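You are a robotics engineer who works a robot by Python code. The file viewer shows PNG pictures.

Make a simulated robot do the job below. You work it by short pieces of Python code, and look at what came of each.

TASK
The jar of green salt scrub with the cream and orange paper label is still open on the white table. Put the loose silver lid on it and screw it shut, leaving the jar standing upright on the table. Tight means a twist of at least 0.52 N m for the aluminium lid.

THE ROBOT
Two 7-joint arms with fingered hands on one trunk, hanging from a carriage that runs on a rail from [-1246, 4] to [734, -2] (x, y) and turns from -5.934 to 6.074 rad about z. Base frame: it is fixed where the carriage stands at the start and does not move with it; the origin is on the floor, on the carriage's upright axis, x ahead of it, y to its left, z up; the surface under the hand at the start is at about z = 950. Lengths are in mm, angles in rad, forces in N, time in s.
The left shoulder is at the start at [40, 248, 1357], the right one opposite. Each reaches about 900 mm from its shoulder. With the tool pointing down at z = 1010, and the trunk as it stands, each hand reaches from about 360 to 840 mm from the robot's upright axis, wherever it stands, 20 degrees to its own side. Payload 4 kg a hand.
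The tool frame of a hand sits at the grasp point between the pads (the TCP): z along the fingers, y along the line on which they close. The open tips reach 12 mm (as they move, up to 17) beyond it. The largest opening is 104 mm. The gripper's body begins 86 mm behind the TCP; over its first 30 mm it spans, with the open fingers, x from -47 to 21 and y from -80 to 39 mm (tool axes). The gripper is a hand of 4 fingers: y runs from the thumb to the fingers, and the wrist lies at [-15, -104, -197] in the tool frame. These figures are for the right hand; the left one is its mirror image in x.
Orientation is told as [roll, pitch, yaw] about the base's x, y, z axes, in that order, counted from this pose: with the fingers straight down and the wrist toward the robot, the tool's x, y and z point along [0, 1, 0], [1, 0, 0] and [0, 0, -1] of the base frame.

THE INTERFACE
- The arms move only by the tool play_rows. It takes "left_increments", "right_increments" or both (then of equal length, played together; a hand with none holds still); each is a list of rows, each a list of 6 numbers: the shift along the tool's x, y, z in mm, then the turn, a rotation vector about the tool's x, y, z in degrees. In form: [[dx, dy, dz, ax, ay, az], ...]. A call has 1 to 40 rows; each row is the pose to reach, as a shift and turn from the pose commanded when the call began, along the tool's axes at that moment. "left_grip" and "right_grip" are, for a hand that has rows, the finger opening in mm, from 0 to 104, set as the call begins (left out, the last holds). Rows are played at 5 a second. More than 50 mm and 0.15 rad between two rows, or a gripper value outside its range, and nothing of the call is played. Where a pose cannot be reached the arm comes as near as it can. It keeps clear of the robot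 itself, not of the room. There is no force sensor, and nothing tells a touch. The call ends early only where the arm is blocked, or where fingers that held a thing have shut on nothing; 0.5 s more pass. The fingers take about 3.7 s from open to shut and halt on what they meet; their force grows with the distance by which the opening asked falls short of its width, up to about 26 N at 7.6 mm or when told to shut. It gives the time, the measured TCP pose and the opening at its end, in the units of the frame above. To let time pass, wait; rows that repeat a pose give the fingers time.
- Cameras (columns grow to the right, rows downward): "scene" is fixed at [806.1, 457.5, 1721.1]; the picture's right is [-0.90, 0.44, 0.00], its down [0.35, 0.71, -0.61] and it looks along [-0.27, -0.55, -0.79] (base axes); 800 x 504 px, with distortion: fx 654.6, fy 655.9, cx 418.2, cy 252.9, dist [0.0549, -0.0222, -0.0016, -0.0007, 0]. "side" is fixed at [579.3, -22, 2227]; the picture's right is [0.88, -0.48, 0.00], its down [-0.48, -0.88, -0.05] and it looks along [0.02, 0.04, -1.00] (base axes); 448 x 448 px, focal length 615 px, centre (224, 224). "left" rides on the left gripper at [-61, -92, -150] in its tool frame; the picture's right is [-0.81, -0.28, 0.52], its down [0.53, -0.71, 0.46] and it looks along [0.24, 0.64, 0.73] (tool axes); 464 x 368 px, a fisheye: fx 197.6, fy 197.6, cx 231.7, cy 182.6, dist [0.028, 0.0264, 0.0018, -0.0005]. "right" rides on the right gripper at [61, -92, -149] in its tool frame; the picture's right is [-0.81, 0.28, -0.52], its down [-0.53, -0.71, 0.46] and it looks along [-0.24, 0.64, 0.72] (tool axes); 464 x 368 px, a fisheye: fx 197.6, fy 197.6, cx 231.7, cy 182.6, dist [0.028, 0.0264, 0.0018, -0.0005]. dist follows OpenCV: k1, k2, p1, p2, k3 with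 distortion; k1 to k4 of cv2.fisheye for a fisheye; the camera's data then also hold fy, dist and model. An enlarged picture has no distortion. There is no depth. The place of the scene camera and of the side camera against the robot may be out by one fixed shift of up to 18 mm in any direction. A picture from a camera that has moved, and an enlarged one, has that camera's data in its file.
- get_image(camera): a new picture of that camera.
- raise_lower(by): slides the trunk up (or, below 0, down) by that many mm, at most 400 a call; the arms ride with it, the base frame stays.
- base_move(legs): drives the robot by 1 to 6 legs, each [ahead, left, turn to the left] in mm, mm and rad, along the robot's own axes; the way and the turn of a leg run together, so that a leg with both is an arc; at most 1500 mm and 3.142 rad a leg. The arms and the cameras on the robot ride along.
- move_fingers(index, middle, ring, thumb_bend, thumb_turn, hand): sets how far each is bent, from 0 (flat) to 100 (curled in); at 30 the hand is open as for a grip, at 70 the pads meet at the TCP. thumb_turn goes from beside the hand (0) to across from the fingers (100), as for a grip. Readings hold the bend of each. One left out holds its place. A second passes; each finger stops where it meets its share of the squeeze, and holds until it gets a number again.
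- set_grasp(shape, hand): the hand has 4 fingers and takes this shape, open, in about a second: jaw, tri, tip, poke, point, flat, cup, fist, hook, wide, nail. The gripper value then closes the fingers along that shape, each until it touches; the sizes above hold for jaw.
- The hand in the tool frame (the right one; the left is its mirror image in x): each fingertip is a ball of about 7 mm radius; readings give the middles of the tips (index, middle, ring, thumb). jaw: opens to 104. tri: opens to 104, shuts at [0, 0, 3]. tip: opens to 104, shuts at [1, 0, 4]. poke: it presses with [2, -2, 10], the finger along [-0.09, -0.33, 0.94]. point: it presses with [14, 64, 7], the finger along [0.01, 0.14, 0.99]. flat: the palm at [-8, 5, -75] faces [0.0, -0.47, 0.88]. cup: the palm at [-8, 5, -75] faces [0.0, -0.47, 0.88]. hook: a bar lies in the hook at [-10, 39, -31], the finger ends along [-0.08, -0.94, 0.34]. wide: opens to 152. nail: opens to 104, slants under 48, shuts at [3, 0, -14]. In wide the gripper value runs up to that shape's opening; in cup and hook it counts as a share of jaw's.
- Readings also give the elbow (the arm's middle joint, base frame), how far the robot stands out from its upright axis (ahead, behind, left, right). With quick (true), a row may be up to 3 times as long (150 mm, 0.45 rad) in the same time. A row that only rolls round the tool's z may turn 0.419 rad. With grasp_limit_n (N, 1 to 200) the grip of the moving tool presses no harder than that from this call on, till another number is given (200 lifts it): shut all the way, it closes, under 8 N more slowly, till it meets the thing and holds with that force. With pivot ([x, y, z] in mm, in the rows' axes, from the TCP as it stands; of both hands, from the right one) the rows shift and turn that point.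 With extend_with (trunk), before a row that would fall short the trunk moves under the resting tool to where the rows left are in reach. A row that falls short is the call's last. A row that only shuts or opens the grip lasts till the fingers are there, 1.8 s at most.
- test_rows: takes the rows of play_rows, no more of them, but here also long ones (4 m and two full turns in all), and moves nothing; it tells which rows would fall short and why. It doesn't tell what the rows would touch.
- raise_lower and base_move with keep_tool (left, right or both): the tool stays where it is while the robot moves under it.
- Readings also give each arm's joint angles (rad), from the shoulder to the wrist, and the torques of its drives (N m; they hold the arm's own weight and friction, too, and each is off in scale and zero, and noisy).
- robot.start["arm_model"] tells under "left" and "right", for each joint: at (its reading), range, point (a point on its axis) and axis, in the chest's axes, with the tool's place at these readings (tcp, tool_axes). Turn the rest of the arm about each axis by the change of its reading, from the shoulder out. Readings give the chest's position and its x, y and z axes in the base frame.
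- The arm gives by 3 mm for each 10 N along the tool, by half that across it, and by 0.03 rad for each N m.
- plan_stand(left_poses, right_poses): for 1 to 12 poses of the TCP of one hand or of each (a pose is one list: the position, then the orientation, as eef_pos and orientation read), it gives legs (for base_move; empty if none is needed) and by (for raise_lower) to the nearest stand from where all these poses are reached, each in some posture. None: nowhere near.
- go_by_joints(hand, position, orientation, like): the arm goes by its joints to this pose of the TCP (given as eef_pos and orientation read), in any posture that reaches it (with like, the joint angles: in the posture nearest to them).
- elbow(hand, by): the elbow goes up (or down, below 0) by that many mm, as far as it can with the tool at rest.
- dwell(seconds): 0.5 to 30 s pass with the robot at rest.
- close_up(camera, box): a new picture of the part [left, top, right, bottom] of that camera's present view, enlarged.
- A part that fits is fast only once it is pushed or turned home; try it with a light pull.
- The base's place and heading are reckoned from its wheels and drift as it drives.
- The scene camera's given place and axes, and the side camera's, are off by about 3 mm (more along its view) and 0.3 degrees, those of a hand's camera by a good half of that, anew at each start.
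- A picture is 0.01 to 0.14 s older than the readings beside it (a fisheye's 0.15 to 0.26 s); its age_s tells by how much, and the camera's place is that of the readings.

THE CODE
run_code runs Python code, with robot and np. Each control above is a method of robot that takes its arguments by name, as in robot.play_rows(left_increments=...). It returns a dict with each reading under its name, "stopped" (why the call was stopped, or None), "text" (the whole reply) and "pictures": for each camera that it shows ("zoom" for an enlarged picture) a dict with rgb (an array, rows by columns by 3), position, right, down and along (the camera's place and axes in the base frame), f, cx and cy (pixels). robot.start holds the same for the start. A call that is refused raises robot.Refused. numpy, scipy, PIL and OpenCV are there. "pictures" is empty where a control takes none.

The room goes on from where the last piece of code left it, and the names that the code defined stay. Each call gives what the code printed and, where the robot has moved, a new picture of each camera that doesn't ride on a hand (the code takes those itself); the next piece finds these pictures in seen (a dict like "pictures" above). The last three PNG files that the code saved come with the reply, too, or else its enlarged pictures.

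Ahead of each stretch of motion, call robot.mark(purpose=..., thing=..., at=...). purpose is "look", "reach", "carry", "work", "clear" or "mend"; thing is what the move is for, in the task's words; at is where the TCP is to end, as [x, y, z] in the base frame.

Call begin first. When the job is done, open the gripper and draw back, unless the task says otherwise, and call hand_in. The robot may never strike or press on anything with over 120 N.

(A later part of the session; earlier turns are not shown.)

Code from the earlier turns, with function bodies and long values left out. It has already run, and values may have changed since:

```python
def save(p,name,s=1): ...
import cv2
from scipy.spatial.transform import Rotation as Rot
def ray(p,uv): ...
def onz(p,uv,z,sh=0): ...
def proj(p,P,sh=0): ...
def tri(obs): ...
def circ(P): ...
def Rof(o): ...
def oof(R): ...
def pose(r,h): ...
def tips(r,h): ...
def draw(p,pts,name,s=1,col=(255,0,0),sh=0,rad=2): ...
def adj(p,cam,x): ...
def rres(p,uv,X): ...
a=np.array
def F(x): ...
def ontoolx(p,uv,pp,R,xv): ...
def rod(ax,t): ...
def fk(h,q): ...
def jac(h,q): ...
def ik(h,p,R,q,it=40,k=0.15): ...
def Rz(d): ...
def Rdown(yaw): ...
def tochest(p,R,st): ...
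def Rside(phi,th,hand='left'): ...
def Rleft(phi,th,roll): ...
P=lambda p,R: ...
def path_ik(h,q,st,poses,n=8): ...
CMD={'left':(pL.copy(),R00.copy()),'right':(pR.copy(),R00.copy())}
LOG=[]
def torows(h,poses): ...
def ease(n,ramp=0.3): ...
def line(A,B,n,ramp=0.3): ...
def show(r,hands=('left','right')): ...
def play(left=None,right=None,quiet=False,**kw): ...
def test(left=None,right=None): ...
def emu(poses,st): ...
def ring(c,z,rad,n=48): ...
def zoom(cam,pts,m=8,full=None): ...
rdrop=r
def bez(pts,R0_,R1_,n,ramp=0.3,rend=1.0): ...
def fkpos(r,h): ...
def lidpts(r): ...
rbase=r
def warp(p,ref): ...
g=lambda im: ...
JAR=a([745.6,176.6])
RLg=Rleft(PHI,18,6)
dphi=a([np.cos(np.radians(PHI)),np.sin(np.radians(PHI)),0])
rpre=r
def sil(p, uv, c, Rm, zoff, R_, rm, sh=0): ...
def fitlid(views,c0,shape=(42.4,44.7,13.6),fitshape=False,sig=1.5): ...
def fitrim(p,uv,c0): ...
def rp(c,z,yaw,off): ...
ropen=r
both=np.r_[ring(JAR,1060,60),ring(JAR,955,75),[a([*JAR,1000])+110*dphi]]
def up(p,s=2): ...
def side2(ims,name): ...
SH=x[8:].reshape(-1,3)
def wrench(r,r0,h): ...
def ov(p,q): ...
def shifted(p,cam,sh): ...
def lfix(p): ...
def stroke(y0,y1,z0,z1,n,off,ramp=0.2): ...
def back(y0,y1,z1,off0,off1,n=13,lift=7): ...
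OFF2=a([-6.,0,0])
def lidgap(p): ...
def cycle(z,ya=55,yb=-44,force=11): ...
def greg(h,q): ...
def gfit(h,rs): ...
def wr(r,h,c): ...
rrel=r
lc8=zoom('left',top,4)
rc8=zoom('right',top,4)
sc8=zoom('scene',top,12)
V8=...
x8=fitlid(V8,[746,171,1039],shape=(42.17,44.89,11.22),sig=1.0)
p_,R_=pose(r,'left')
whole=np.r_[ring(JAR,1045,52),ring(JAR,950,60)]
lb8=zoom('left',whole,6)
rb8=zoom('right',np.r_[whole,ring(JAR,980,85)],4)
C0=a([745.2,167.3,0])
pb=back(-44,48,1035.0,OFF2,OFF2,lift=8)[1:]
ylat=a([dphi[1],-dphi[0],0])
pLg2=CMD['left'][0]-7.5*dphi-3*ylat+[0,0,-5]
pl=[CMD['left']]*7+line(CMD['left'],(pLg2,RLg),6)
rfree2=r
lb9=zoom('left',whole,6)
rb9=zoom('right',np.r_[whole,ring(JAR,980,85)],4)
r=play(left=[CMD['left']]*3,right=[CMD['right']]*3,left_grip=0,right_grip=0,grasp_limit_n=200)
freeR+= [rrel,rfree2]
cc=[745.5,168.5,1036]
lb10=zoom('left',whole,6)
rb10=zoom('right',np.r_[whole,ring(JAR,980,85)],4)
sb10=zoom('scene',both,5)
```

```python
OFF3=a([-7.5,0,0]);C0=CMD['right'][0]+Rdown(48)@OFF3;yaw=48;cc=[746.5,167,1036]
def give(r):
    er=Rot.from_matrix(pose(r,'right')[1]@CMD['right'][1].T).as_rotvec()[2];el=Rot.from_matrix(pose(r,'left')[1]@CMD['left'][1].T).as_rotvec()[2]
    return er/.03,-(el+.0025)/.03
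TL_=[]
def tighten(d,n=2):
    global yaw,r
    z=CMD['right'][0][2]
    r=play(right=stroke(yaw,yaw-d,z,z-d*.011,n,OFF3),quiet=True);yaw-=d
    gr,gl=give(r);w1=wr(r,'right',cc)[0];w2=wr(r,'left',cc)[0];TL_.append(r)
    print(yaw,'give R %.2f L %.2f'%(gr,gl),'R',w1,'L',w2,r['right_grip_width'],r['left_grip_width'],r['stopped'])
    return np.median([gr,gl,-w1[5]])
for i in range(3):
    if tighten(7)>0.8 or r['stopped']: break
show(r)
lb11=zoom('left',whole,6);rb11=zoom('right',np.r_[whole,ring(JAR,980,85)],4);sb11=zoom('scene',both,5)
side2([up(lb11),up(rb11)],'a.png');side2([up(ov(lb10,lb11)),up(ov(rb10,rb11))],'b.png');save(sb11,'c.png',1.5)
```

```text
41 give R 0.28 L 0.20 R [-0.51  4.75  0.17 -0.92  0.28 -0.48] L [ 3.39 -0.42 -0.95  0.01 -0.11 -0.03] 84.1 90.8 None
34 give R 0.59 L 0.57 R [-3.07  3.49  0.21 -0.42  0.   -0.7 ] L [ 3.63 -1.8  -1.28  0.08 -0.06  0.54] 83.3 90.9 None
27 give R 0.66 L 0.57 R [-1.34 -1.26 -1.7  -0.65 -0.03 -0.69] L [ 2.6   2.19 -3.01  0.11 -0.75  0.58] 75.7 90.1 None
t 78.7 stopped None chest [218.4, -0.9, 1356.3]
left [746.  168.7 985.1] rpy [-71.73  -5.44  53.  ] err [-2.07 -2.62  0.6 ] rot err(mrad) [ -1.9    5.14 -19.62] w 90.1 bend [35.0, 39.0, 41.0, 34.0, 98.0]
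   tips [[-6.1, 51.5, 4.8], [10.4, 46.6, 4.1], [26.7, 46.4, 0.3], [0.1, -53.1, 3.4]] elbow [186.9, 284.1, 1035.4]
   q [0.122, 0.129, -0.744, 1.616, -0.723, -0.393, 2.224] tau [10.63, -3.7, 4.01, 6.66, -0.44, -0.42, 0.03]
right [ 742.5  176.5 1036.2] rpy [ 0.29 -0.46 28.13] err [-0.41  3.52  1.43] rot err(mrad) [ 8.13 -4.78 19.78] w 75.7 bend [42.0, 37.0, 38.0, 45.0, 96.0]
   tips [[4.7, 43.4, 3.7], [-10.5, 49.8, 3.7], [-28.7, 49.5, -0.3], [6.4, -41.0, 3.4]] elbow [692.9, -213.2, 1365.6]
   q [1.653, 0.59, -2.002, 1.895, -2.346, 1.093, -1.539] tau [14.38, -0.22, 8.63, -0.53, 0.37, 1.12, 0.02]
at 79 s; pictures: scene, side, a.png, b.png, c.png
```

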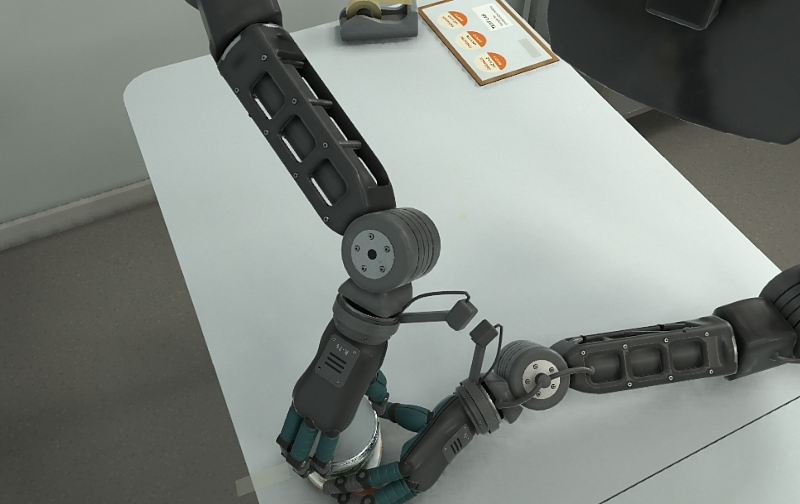

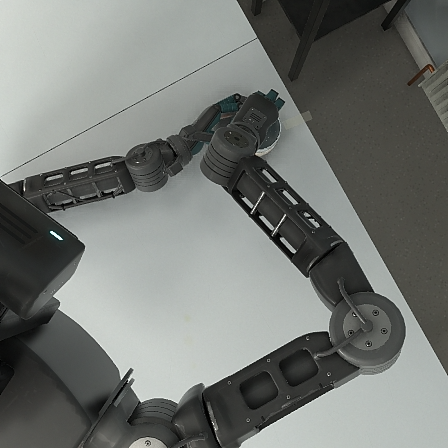

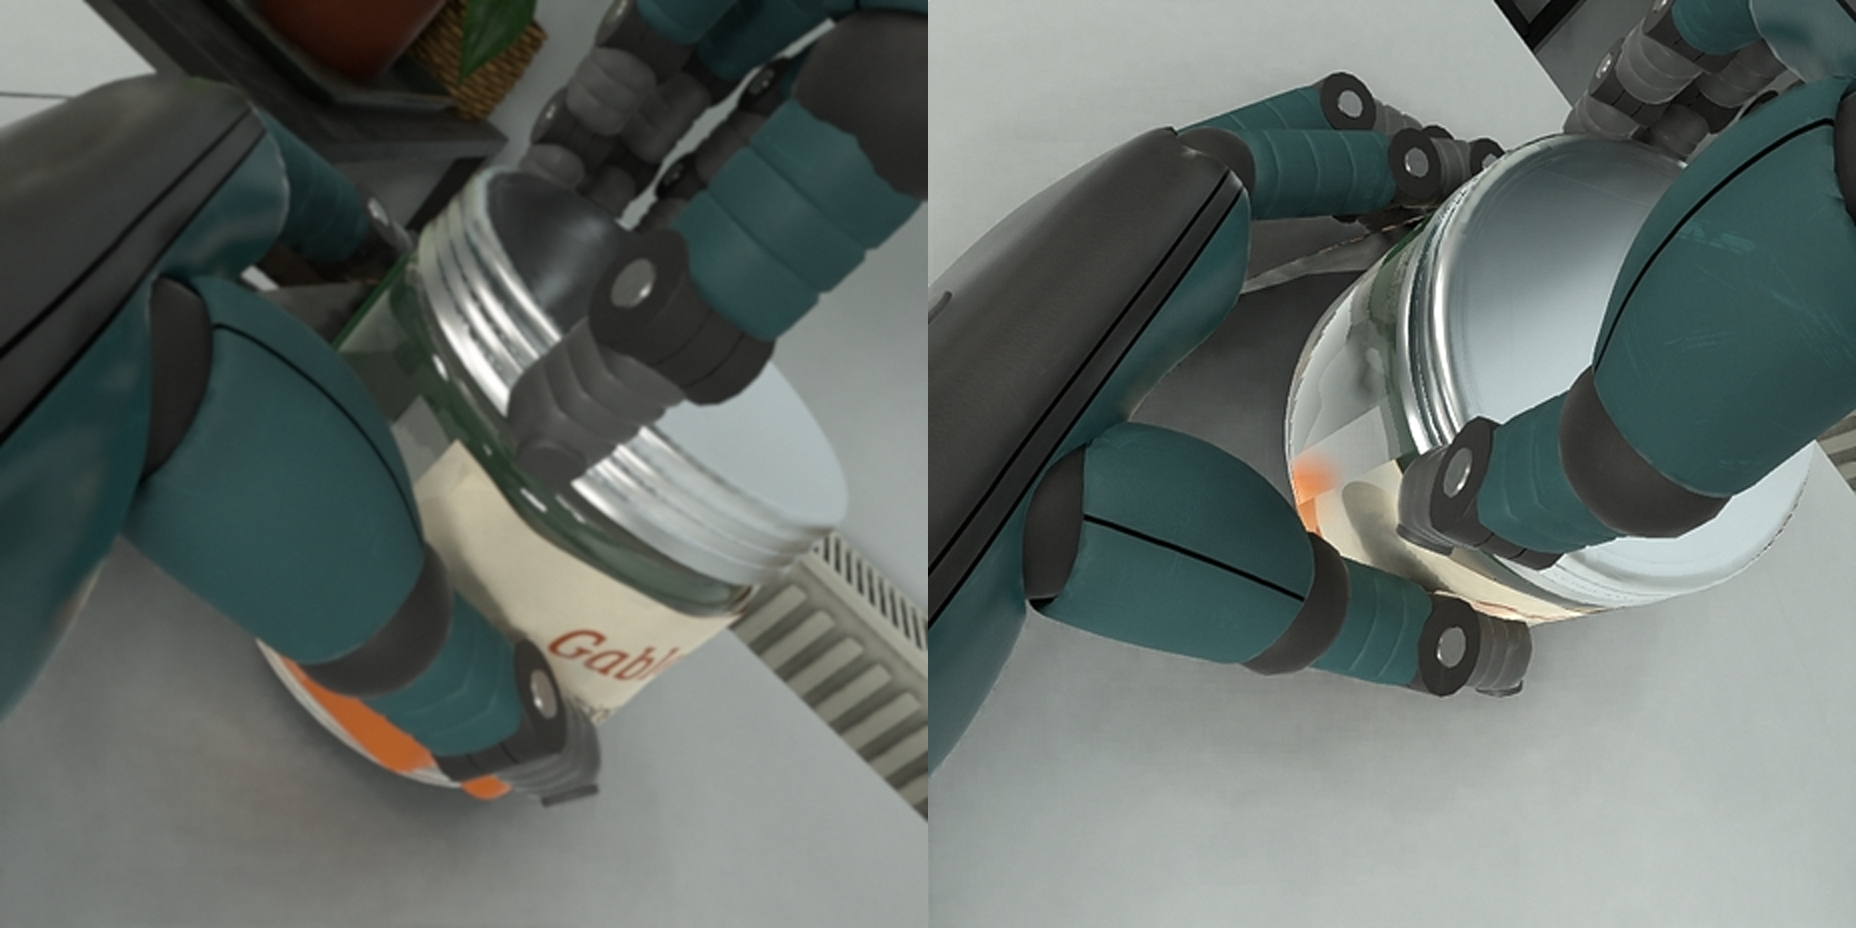

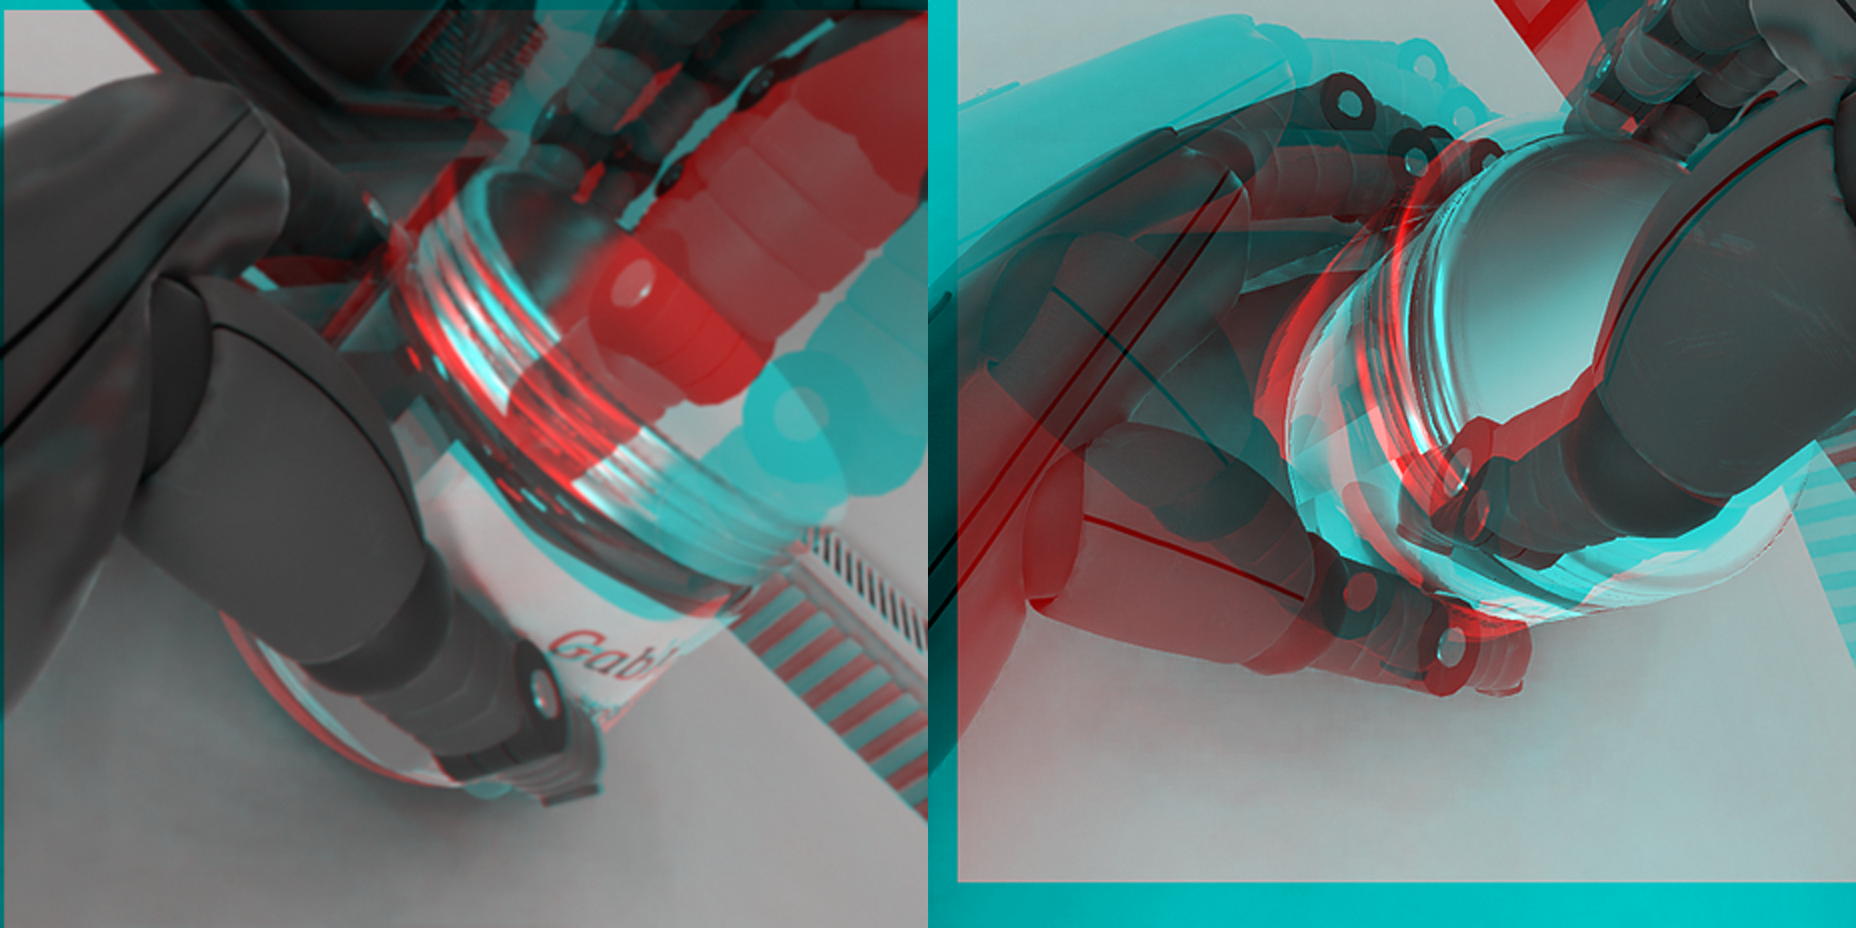

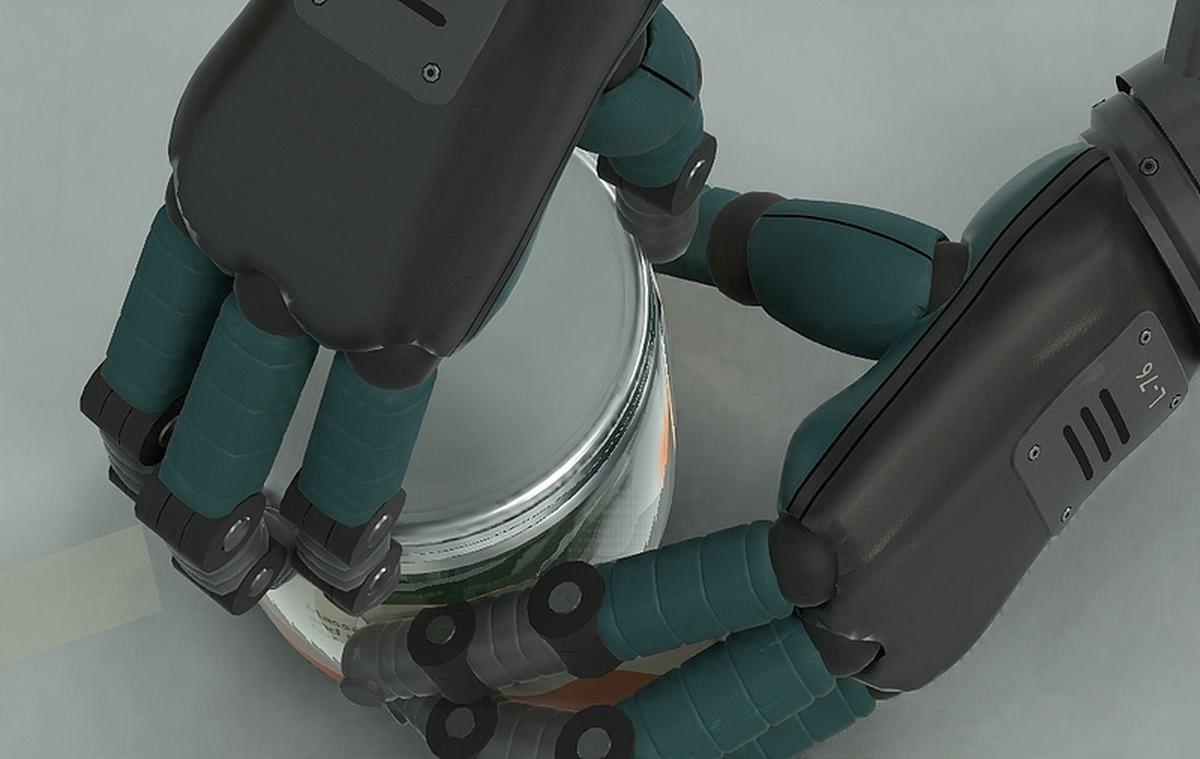

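```python
def bgs():
    return [robot.close_up(camera='left',box=[100,10,260,110])['pictures']['zoom'],robot.close_up(camera='right',box=[130,10,330,130])['pictures']['zoom'],robot.get_image(camera='left')['pictures']['left'],robot.get_image(camera='right')['pictures']['right']]
B1=bgs();rload=r
robot.mark(purpose='clear',thing='silver lid',at=[float(v) for v in CMD['right'][0]])
r=play(right=[CMD['right']],right_grip=104);show(r,['left']);rrel2=r;print(give(r))
B2=bgs()
print('R',wr(r,'right',cc)[0],'L',wr(r,'left',cc)[0])
lb12=zoom('left',whole,6);rb12=zoom('right',np.r_[whole,ring(JAR,980,85)],4);sb12=zoom('scene',both,5);tb12=zoom('side',both,5)
side2([up(lb12),up(rb12)],'a.png');side2([up(ov(B1[0],B2[0])),up(ov(B1[1],B2[1]))],'b.png');side2([up(sb12,1.5),up(tb12,1.5)],'c.png')
```

```text
t 80.3 stopped None chest [218.2, -1.3, 1356.3]
right [ 741.4  173.2 1033.4] rpy [-0.06 -0.06 26.93] err [-1.51  0.22 -1.37] rot err(mrad) [-0.44 -1.34 -1.24] w 102.3 bend [30.0, 30.0, 30.0, 30.0, 97.0]
   tips [[6.0, 58.3, 3.0], [-11.0, 58.8, 4.5], [-27.5, 59.3, 0.2], [-0.1, -59.5, 1.8]] elbow [692.0, -212.3, 1365.2]
   q [1.653, 0.586, -2.002, 1.894, -2.337, 1.107, -1.531] tau [16.28, -1.52, 10.62, -0.55, -0.49, 0.18, -0.17]
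t 80.3 stopped None chest [218.2, -1.3, 1356.3]
left [746.7 170.2 984.9] rpy [-71.91  -5.27  53.92] err [-1.37 -1.12  0.4 ] rot err(mrad) [-6.12  4.47 -3.91] w 90.1 bend [35.0, 39.0, 41.0, 34.0, 98.0]
   tips [[-6.1, 51.5, 4.8], [10.4, 46.6, 4.1], [26.7, 46.4, 0.3], [-1.0, -52.1, 4.1]] elbow [187.6, 276.7, 1035.1]
   q [0.112, 0.115, -0.731, 1.613, -0.745, -0.396, 2.231] tau [11.61, -5.95, 2.68, 8.61, -0.5, 0.53, -0.03]
(np.float64(-0.04131326106620172), np.float64(0.0471652268064218))
R [-0.21  2.12 -0.17 -0.4  -0.11 -0.2 ] L [ 2.95 -0.14  0.05  0.12 -0.67  0.33]
at 80 s; pictures: scene, side, a.png, b.png, c.png
```

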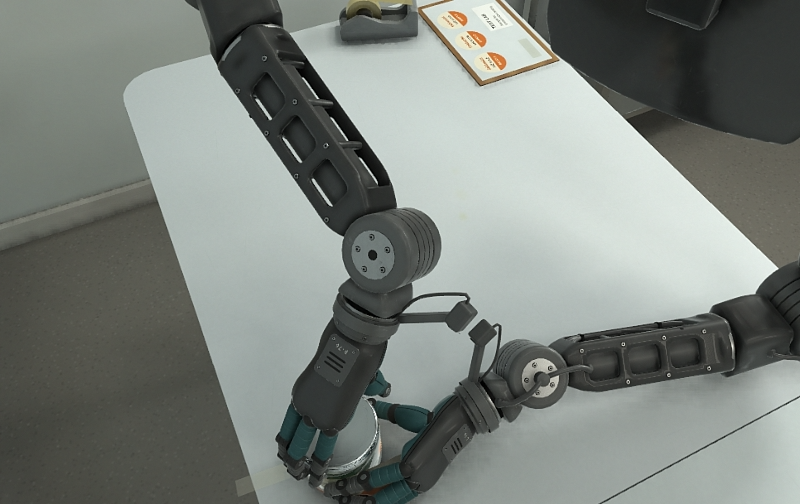

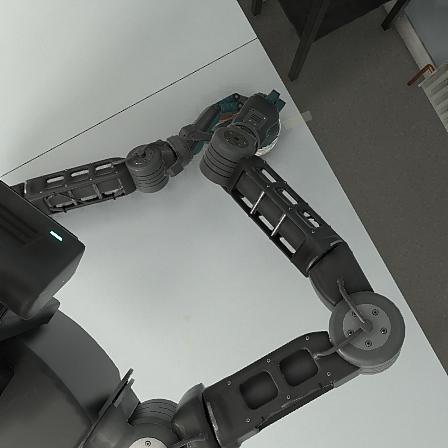

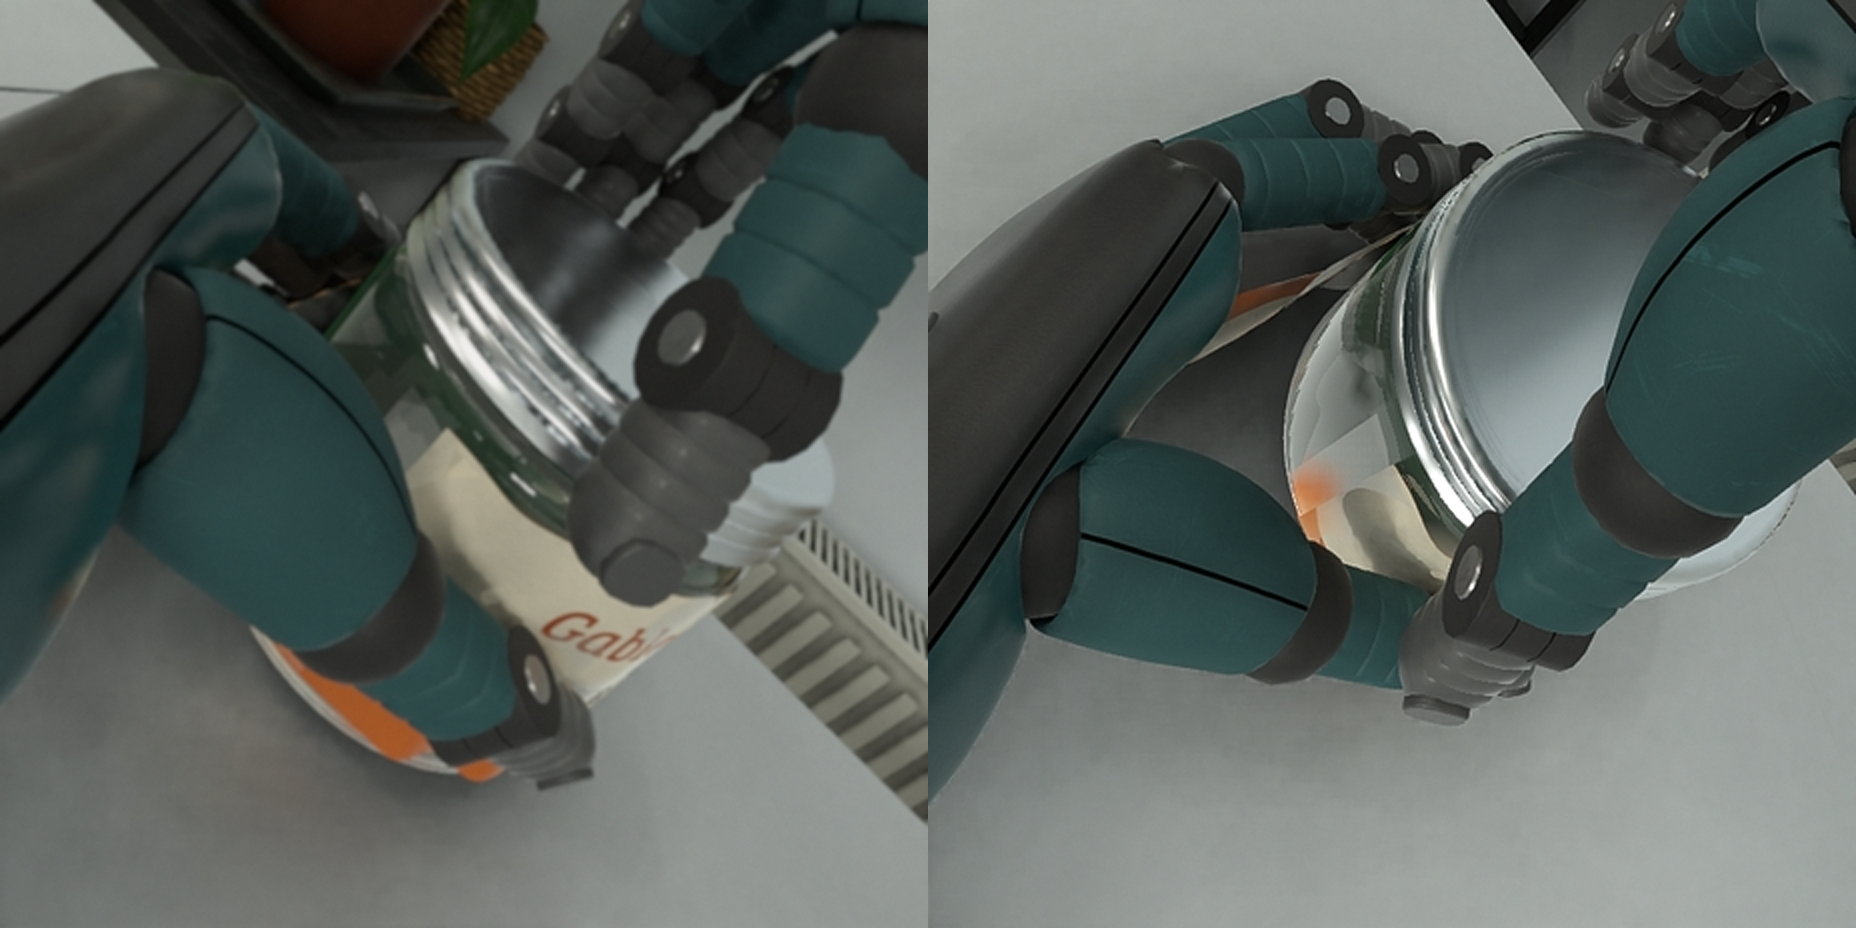

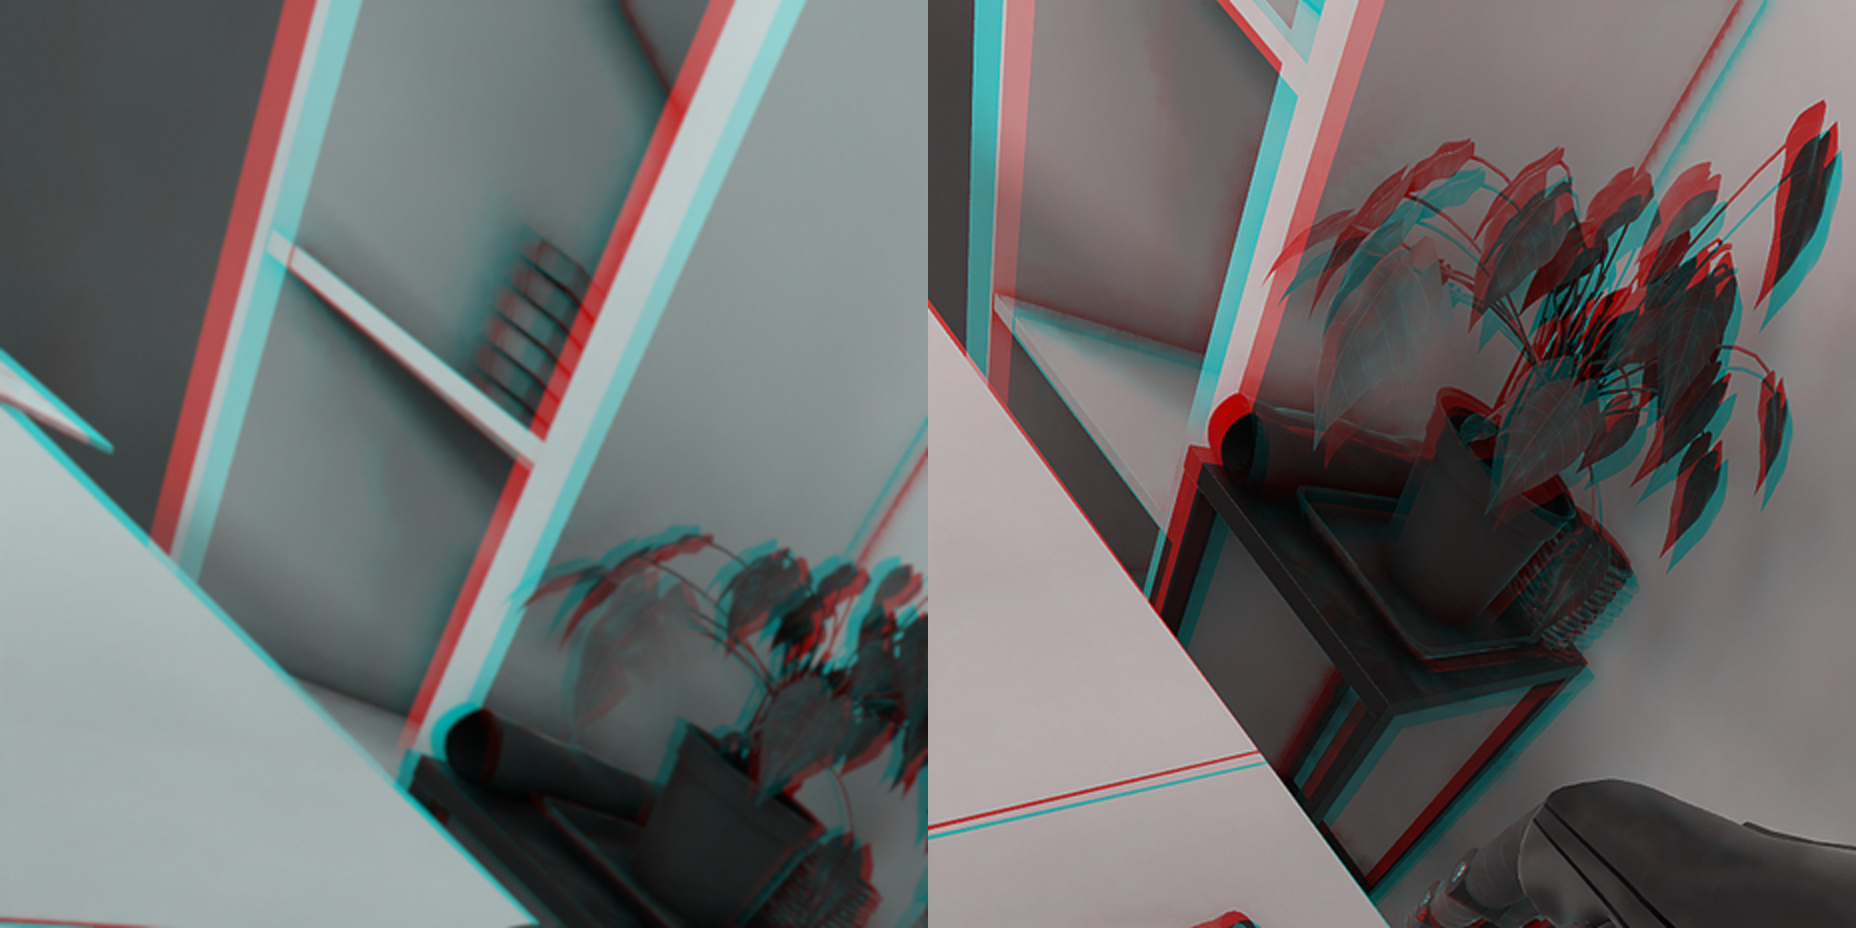

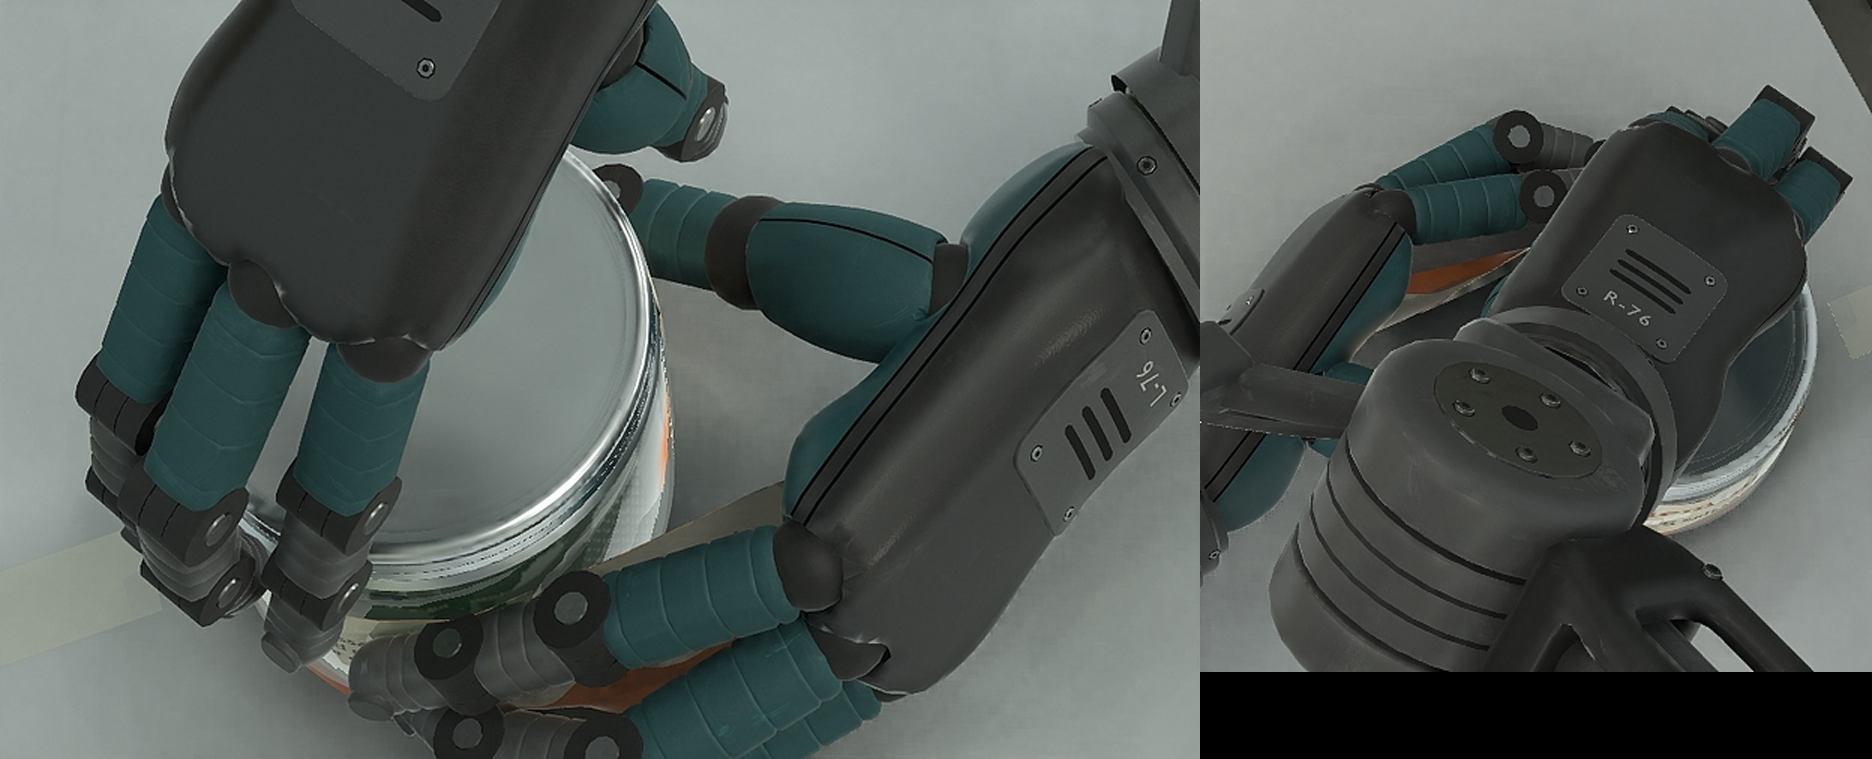

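```python
def camrot(p,q,mask=None):
    A_=cv2.equalizeHist(g(warp(p,q)));B_=cv2.equalizeHist(g(warp(q,q)))
    u=cv2.goodFeaturesToTrack(A_,300,0.02,6,mask=mask);v,ok,_=cv2.calcOpticalFlowPyrLK(A_,B_,u,None,winSize=(25,25),maxLevel=3)
    u=u[ok[:,0]==1,0];v=v[ok[:,0]==1,0];d1=ray(q,u);d2=ray(q,v);k=np.ones(len(u),bool)
    for i in range(6):
        Rr=Rot.align_vectors(d2[k],d1[k])[0];e=np.linalg.norm(Rr.apply(d1)-d2,axis=1);k=e<max(2*np.median(e),3e-4)
    return Rr.as_rotvec()*1000,k.sum(),np.median(e)*1000
m=np.full((464,464),255,np.uint8);m[370:]=0
print('left',camrot(B1[0],B2[0]),'right',camrot(B1[1],B2[1],m))
V12=[(shifted(lb12,'left',SH[0]),a([(480,157),(530,171),(580,198),(680,270),(815,425),(835,480)])/2,a([(406,245),(420,310),(460,382),(510,440),(560,483),(730,562)])/2),
(shifted(sb12,'scene',SH[2]),a([(570,148),(615,195),(645,260)])/1.5,a([(661,330),(650,410),(610,485),(540,550),(460,583),(390,591)])/1.5),
(shifted(rb12,'right',SH[1]),(a([(1570,130),(1520,143),(1475,178),(1630,140),(1700,175),(1795,500),(1770,545)])-[928,0])/2,(a([(1405,270),(1392,340),(1402,410),(1430,477),(1465,525),(1660,599),(1720,580)])-[928,0])/2)]
x12=fitlid(V12,[750,162,1040],shape=(42.17,44.89,11.22),sig=1.0)
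p_,R_=pose(r,'right');lt=R_.T@(x12[:3]-x12[14:17]+SH[1]-p_);print('in right tool',lt,R_.T@(x12[:3]-p_))
p_,R_=pose(r,'left');cm=x12[:3]+Rot.from_rotvec(np.radians([x12[3],x12[4],0])).apply([0,0,-55]);print('jar mid',cm,'ahead',-(cm-p_)@dphi,'lat',(cm-p_)@ylat)
d=tips(r,'left')-cm;print(np.degrees(np.arctan2(d[:,1],d[:,0])),np.linalg.norm(d[:,:2],axis=1))
```

```text
left (array([  1.84,  -1.18, -14.7 ]), np.int64(96), np.float64(0.2910028777662223)) right (array([ 8.47, -4.52, 18.8 ]), np.int64(142), np.float64(0.3491049455109197))
cost 30.7 top centre [ 752.55  162.95 1040.51] tilt [-0.29 -1.23] shape [42.17 44.89 11.22] shifts [[1.5, -1.2, 0.0], [-0.1, 0.3, -0.6], [-1.1, 0.6, 0.5]]
in right tool [-15.11   6.91  -6.54] [-14.19   5.31  -7.09]
jar mid [753.73 162.68 985.52] ahead 10.032272912502515 lat -2.3061634777294837
[  57.87   64.74   73.66 -132.83] [52.95 50.26 53.64 50.26]
at 80 s; pictures: none, as the robot has not moved
```

```python
C0=a([754.6,162.0,0]);OFF4=a([0.,0,0])
tg=rp(C0,1035,45,OFF4)
pr=bez([CMD['right'][0],(CMD['right'][0]+tg[0])/2+[0,0,8],tg[0]],CMD['right'][1],tg[1],7)
pLg3=CMD['left'][0]-12*dphi-0.5*ylat
pl=[CMD['left']]*3+line(CMD['left'],(pLg3,RLg),4)
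assert 'every row' in test(left=pl,right=pr)
robot.mark(purpose='mend',thing='silver lid and jar',at=[float(v) for v in tg[0]])
r=play(left=pl,right=pr,left_grip=114);rfree3=r
whole=np.r_[ring(C0,1045,52),ring(C0,950,60)];wide_=np.r_[whole,ring(C0,980,85)]
lb13=zoom('left',whole,6);rb13=zoom('right',wide_,4);sb13=zoom('scene',both,5);tb13=zoom('side',both,5)
side2([up(lb13),up(rb13)],'a.png');side2([up(sb13,1.5),up(tb13,1.5)],'c.png')
```

```text
every row is in reach
left fingertips at the last pose, as now bent (base frame): [[791.0, 201.0, 994.0], [785.0, 202.0, 978.0], [778.0, 208.0, 964.0], [729.0, 120.0, 980.0]]
right fingertips at the last pose, as now bent (base frame): [[791.0, 209.0, 1031.0], [803.0, 197.0, 1030.0], [816.0, 185.0, 1034.0], [711.0, 120.0, 1032.0]]
t 82.2 stopped None chest [218.5, -1.1, 1356.3]
left [756.7 163.9 985.9] rpy [-71.79  -5.56  54.03] err [-1.04 -0.29  1.4 ] rot err(mrad) [-0.91  3.14 -1.72] w 112.5 bend [27.0, 27.0, 27.0, 18.0, 97.0]
   tips [[-6.2, 61.8, 1.7], [11.0, 64.7, 1.3], [28.6, 64.6, -2.7], [0.0, -63.8, -1.3]] elbow [192.4, 271.7, 1037.1]
   q [0.126, 0.079, -0.728, 1.576, -0.764, -0.391, 2.227] tau [11.06, -6.06, 1.04, 7.99, -0.2, 0.57, -0.01]
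right [ 754.   164.2 1034.9] rpy [ 0.29  0.17 44.98] err [-0.6  2.2 -0.1] rot err(mrad) [ 1.42  5.66 -0.41] w 102.3 bend [30.0, 30.0, 30.0, 30.0, 97.0]
   tips [[6.0, 58.3, 3.0], [-11.0, 58.8, 4.5], [-27.5, 59.3, 0.2], [-0.1, -59.5, 1.8]] elbow [689.4, -247.6, 1371.4]
   q [1.686, 0.688, -2.046, 1.887, -2.279, 0.833, -1.887] tau [16.17, -1.01, 10.88, -0.69, -0.31, -0.1, -0.13]
at 82 s; pictures: scene, side, a.png, c.png
```

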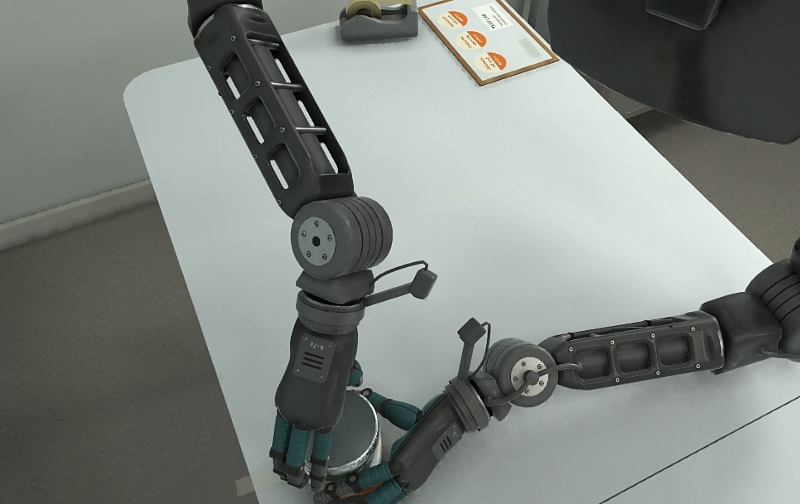

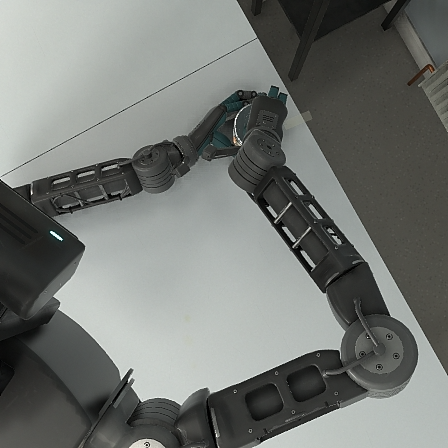

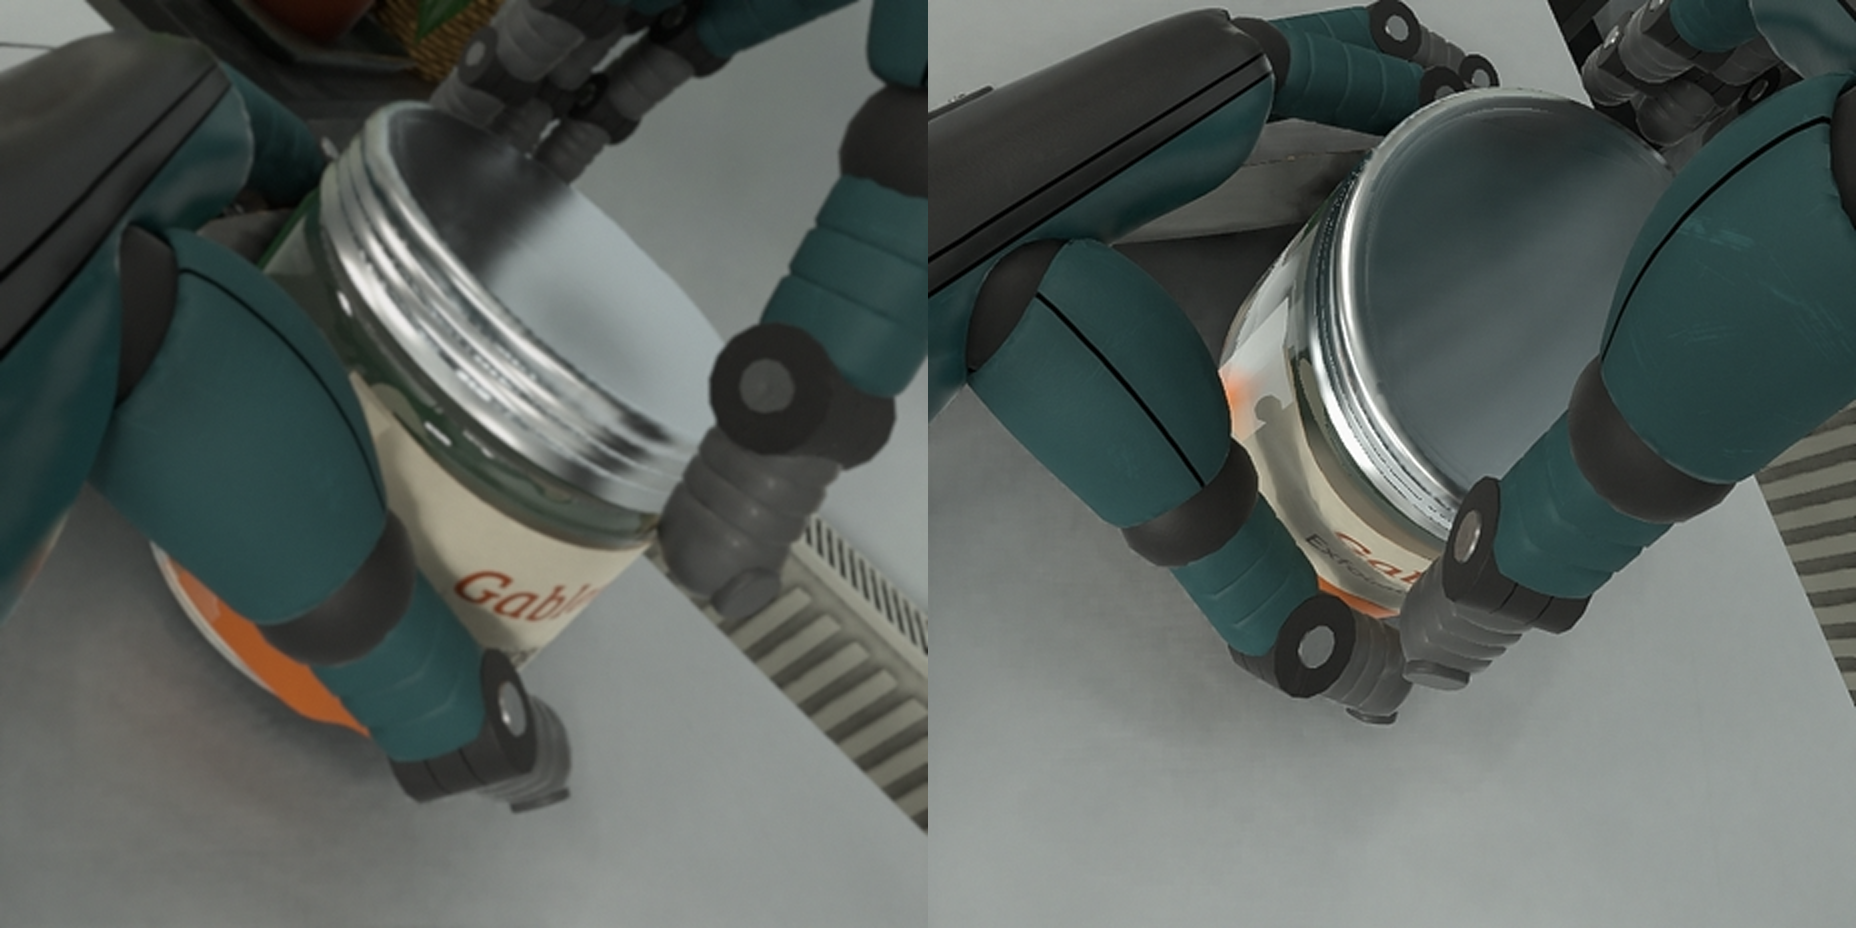

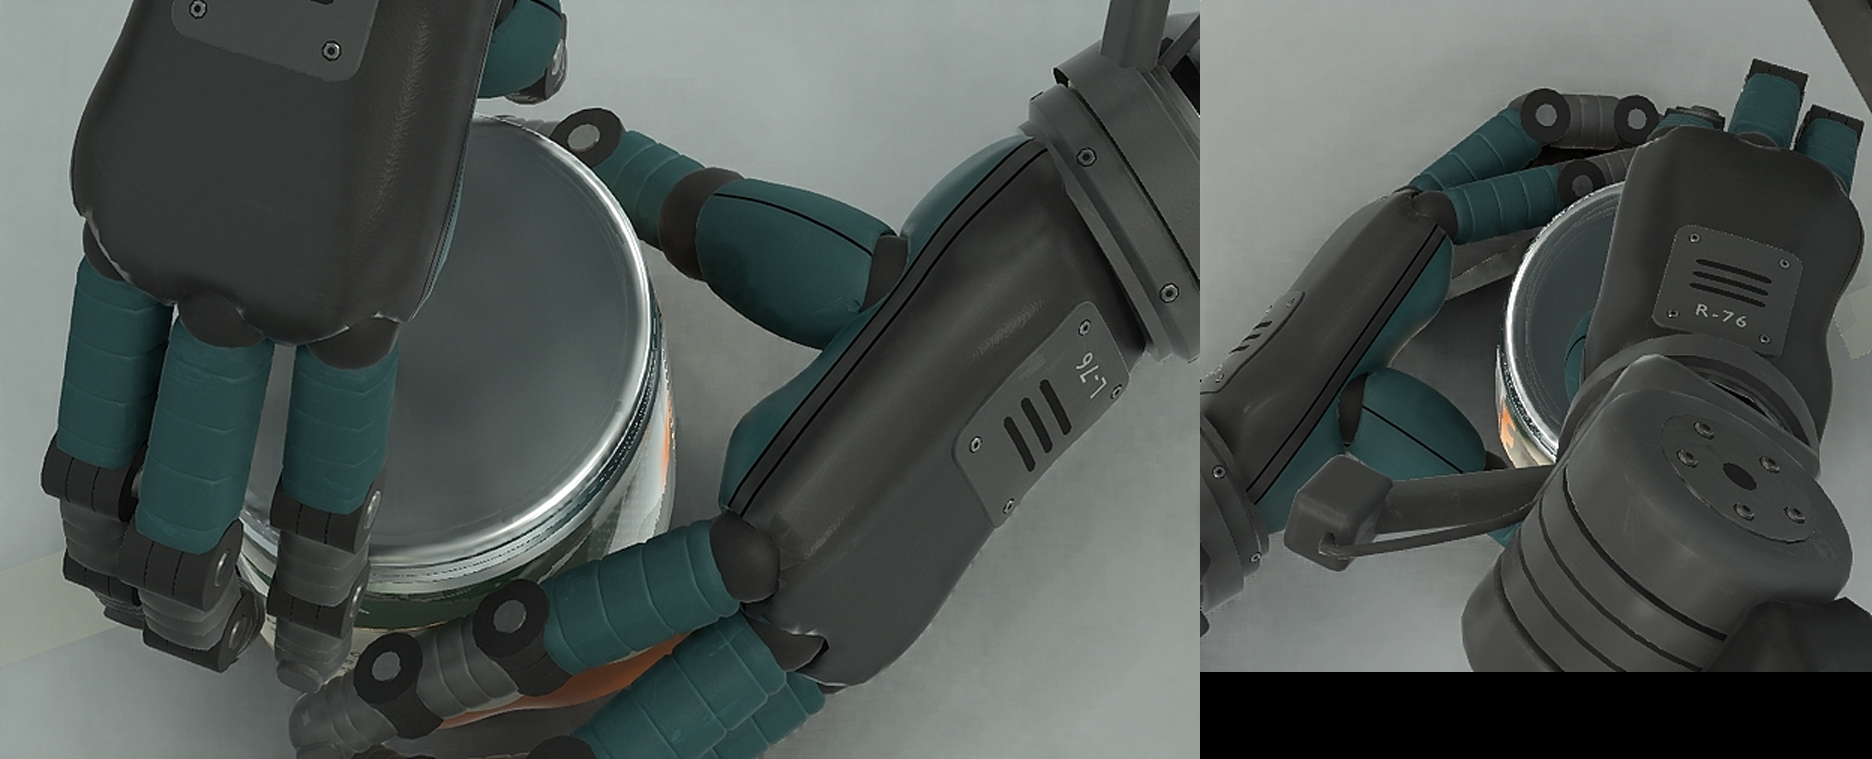

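```python
robot.mark(purpose='work',thing='silver lid',at=[float(v) for v in tg[0]])
r=play(left=[CMD['left']]*2,right=[CMD['right']]*2,left_grip=0,right_grip=0);rg5=r
freeR+=[rrel2,rfree3];TH={'right':gfit('right',freeR),'left':gfit('left',[robot.start,LOG[0][0],rdrop,rbase,rpre,ropen,rfree2,rfree3])}
cc=[754,162,1036];print(give(r),'R',wr(r,'right',cc)[0],'L',wr(r,'left',cc)[0])
lb14=zoom('left',whole,6);rb14=zoom('right',wide_,4);sb14=zoom('scene',both,5)
side2([up(lb14),up(rb14)],'a.png');side2([up(ov(lb13,lb14)),up(ov(rb10,rb14))],'b.png');save(sb14,'c.png',1.5)
```

```text
t 84.7 stopped None chest [218.3, -1.2, 1356.3]
left [756.3 164.  985.8] rpy [-71.79  -5.5   54.03] err [-1.44 -0.19  1.3 ] rot err(mrad) [-1.72  3.73 -1.72] w 98.4 bend [33.0, 39.0, 41.0, 33.0, 97.0]
   tips [[-5.8, 54.5, 3.8], [12.0, 48.0, 4.2], [27.2, 46.0, -0.3], [0.5, -56.7, 3.6]] elbow [192.4, 271.7, 1037.1]
   q [0.126, 0.08, -0.728, 1.578, -0.763, -0.393, 2.227] tau [11.34, -5.53, 0.66, 7.66, -0.1, 0.59, -0.04]
right [ 753.8  163.9 1034.6] rpy [ 0.17  0.06 44.92] err [-0.8  1.9 -0.4] rot err(mrad) [ 1.42  2.83 -1.4 ] w 82.5 bend [39.0, 40.0, 44.0, 38.0, 98.0]
   tips [[6.3, 46.4, 4.3], [-10.7, 45.0, 3.9], [-27.5, 40.9, -0.7], [0.6, -51.0, 3.2]] elbow [689.4, -247.6, 1371.4]
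   q [1.686, 0.688, -2.046, 1.887, -2.279, 0.834, -1.885] tau [16.25, -2.27, 11.65, -0.75, -0.47, -0.39, -0.14]
right [25.44 23.79 -0.03  0.63  4.15 -1.46 -0.81  1.26 -0.48  0.13  0.13 -0.14] [0.42 0.41 0.18 0.18 0.06 0.06 0.03]
left [31.93 21.34 -0.08  0.54  0.6   0.99 -0.63  0.06 -0.1   0.08 -0.01  0.03] [0.36 0.26 0.24 0.18 0.06 0.06 0.01]
(np.float64(-0.04665540774374389), np.float64(-0.026011020350685997)) R [ 0.64  4.25 -0.2  -0.45  0.04 -0.07] L [ 2.64 -1.01 -0.99 -0.09 -0.05 -0.17]
at 85 s; pictures: scene, side, a.png, b.png, c.png
```

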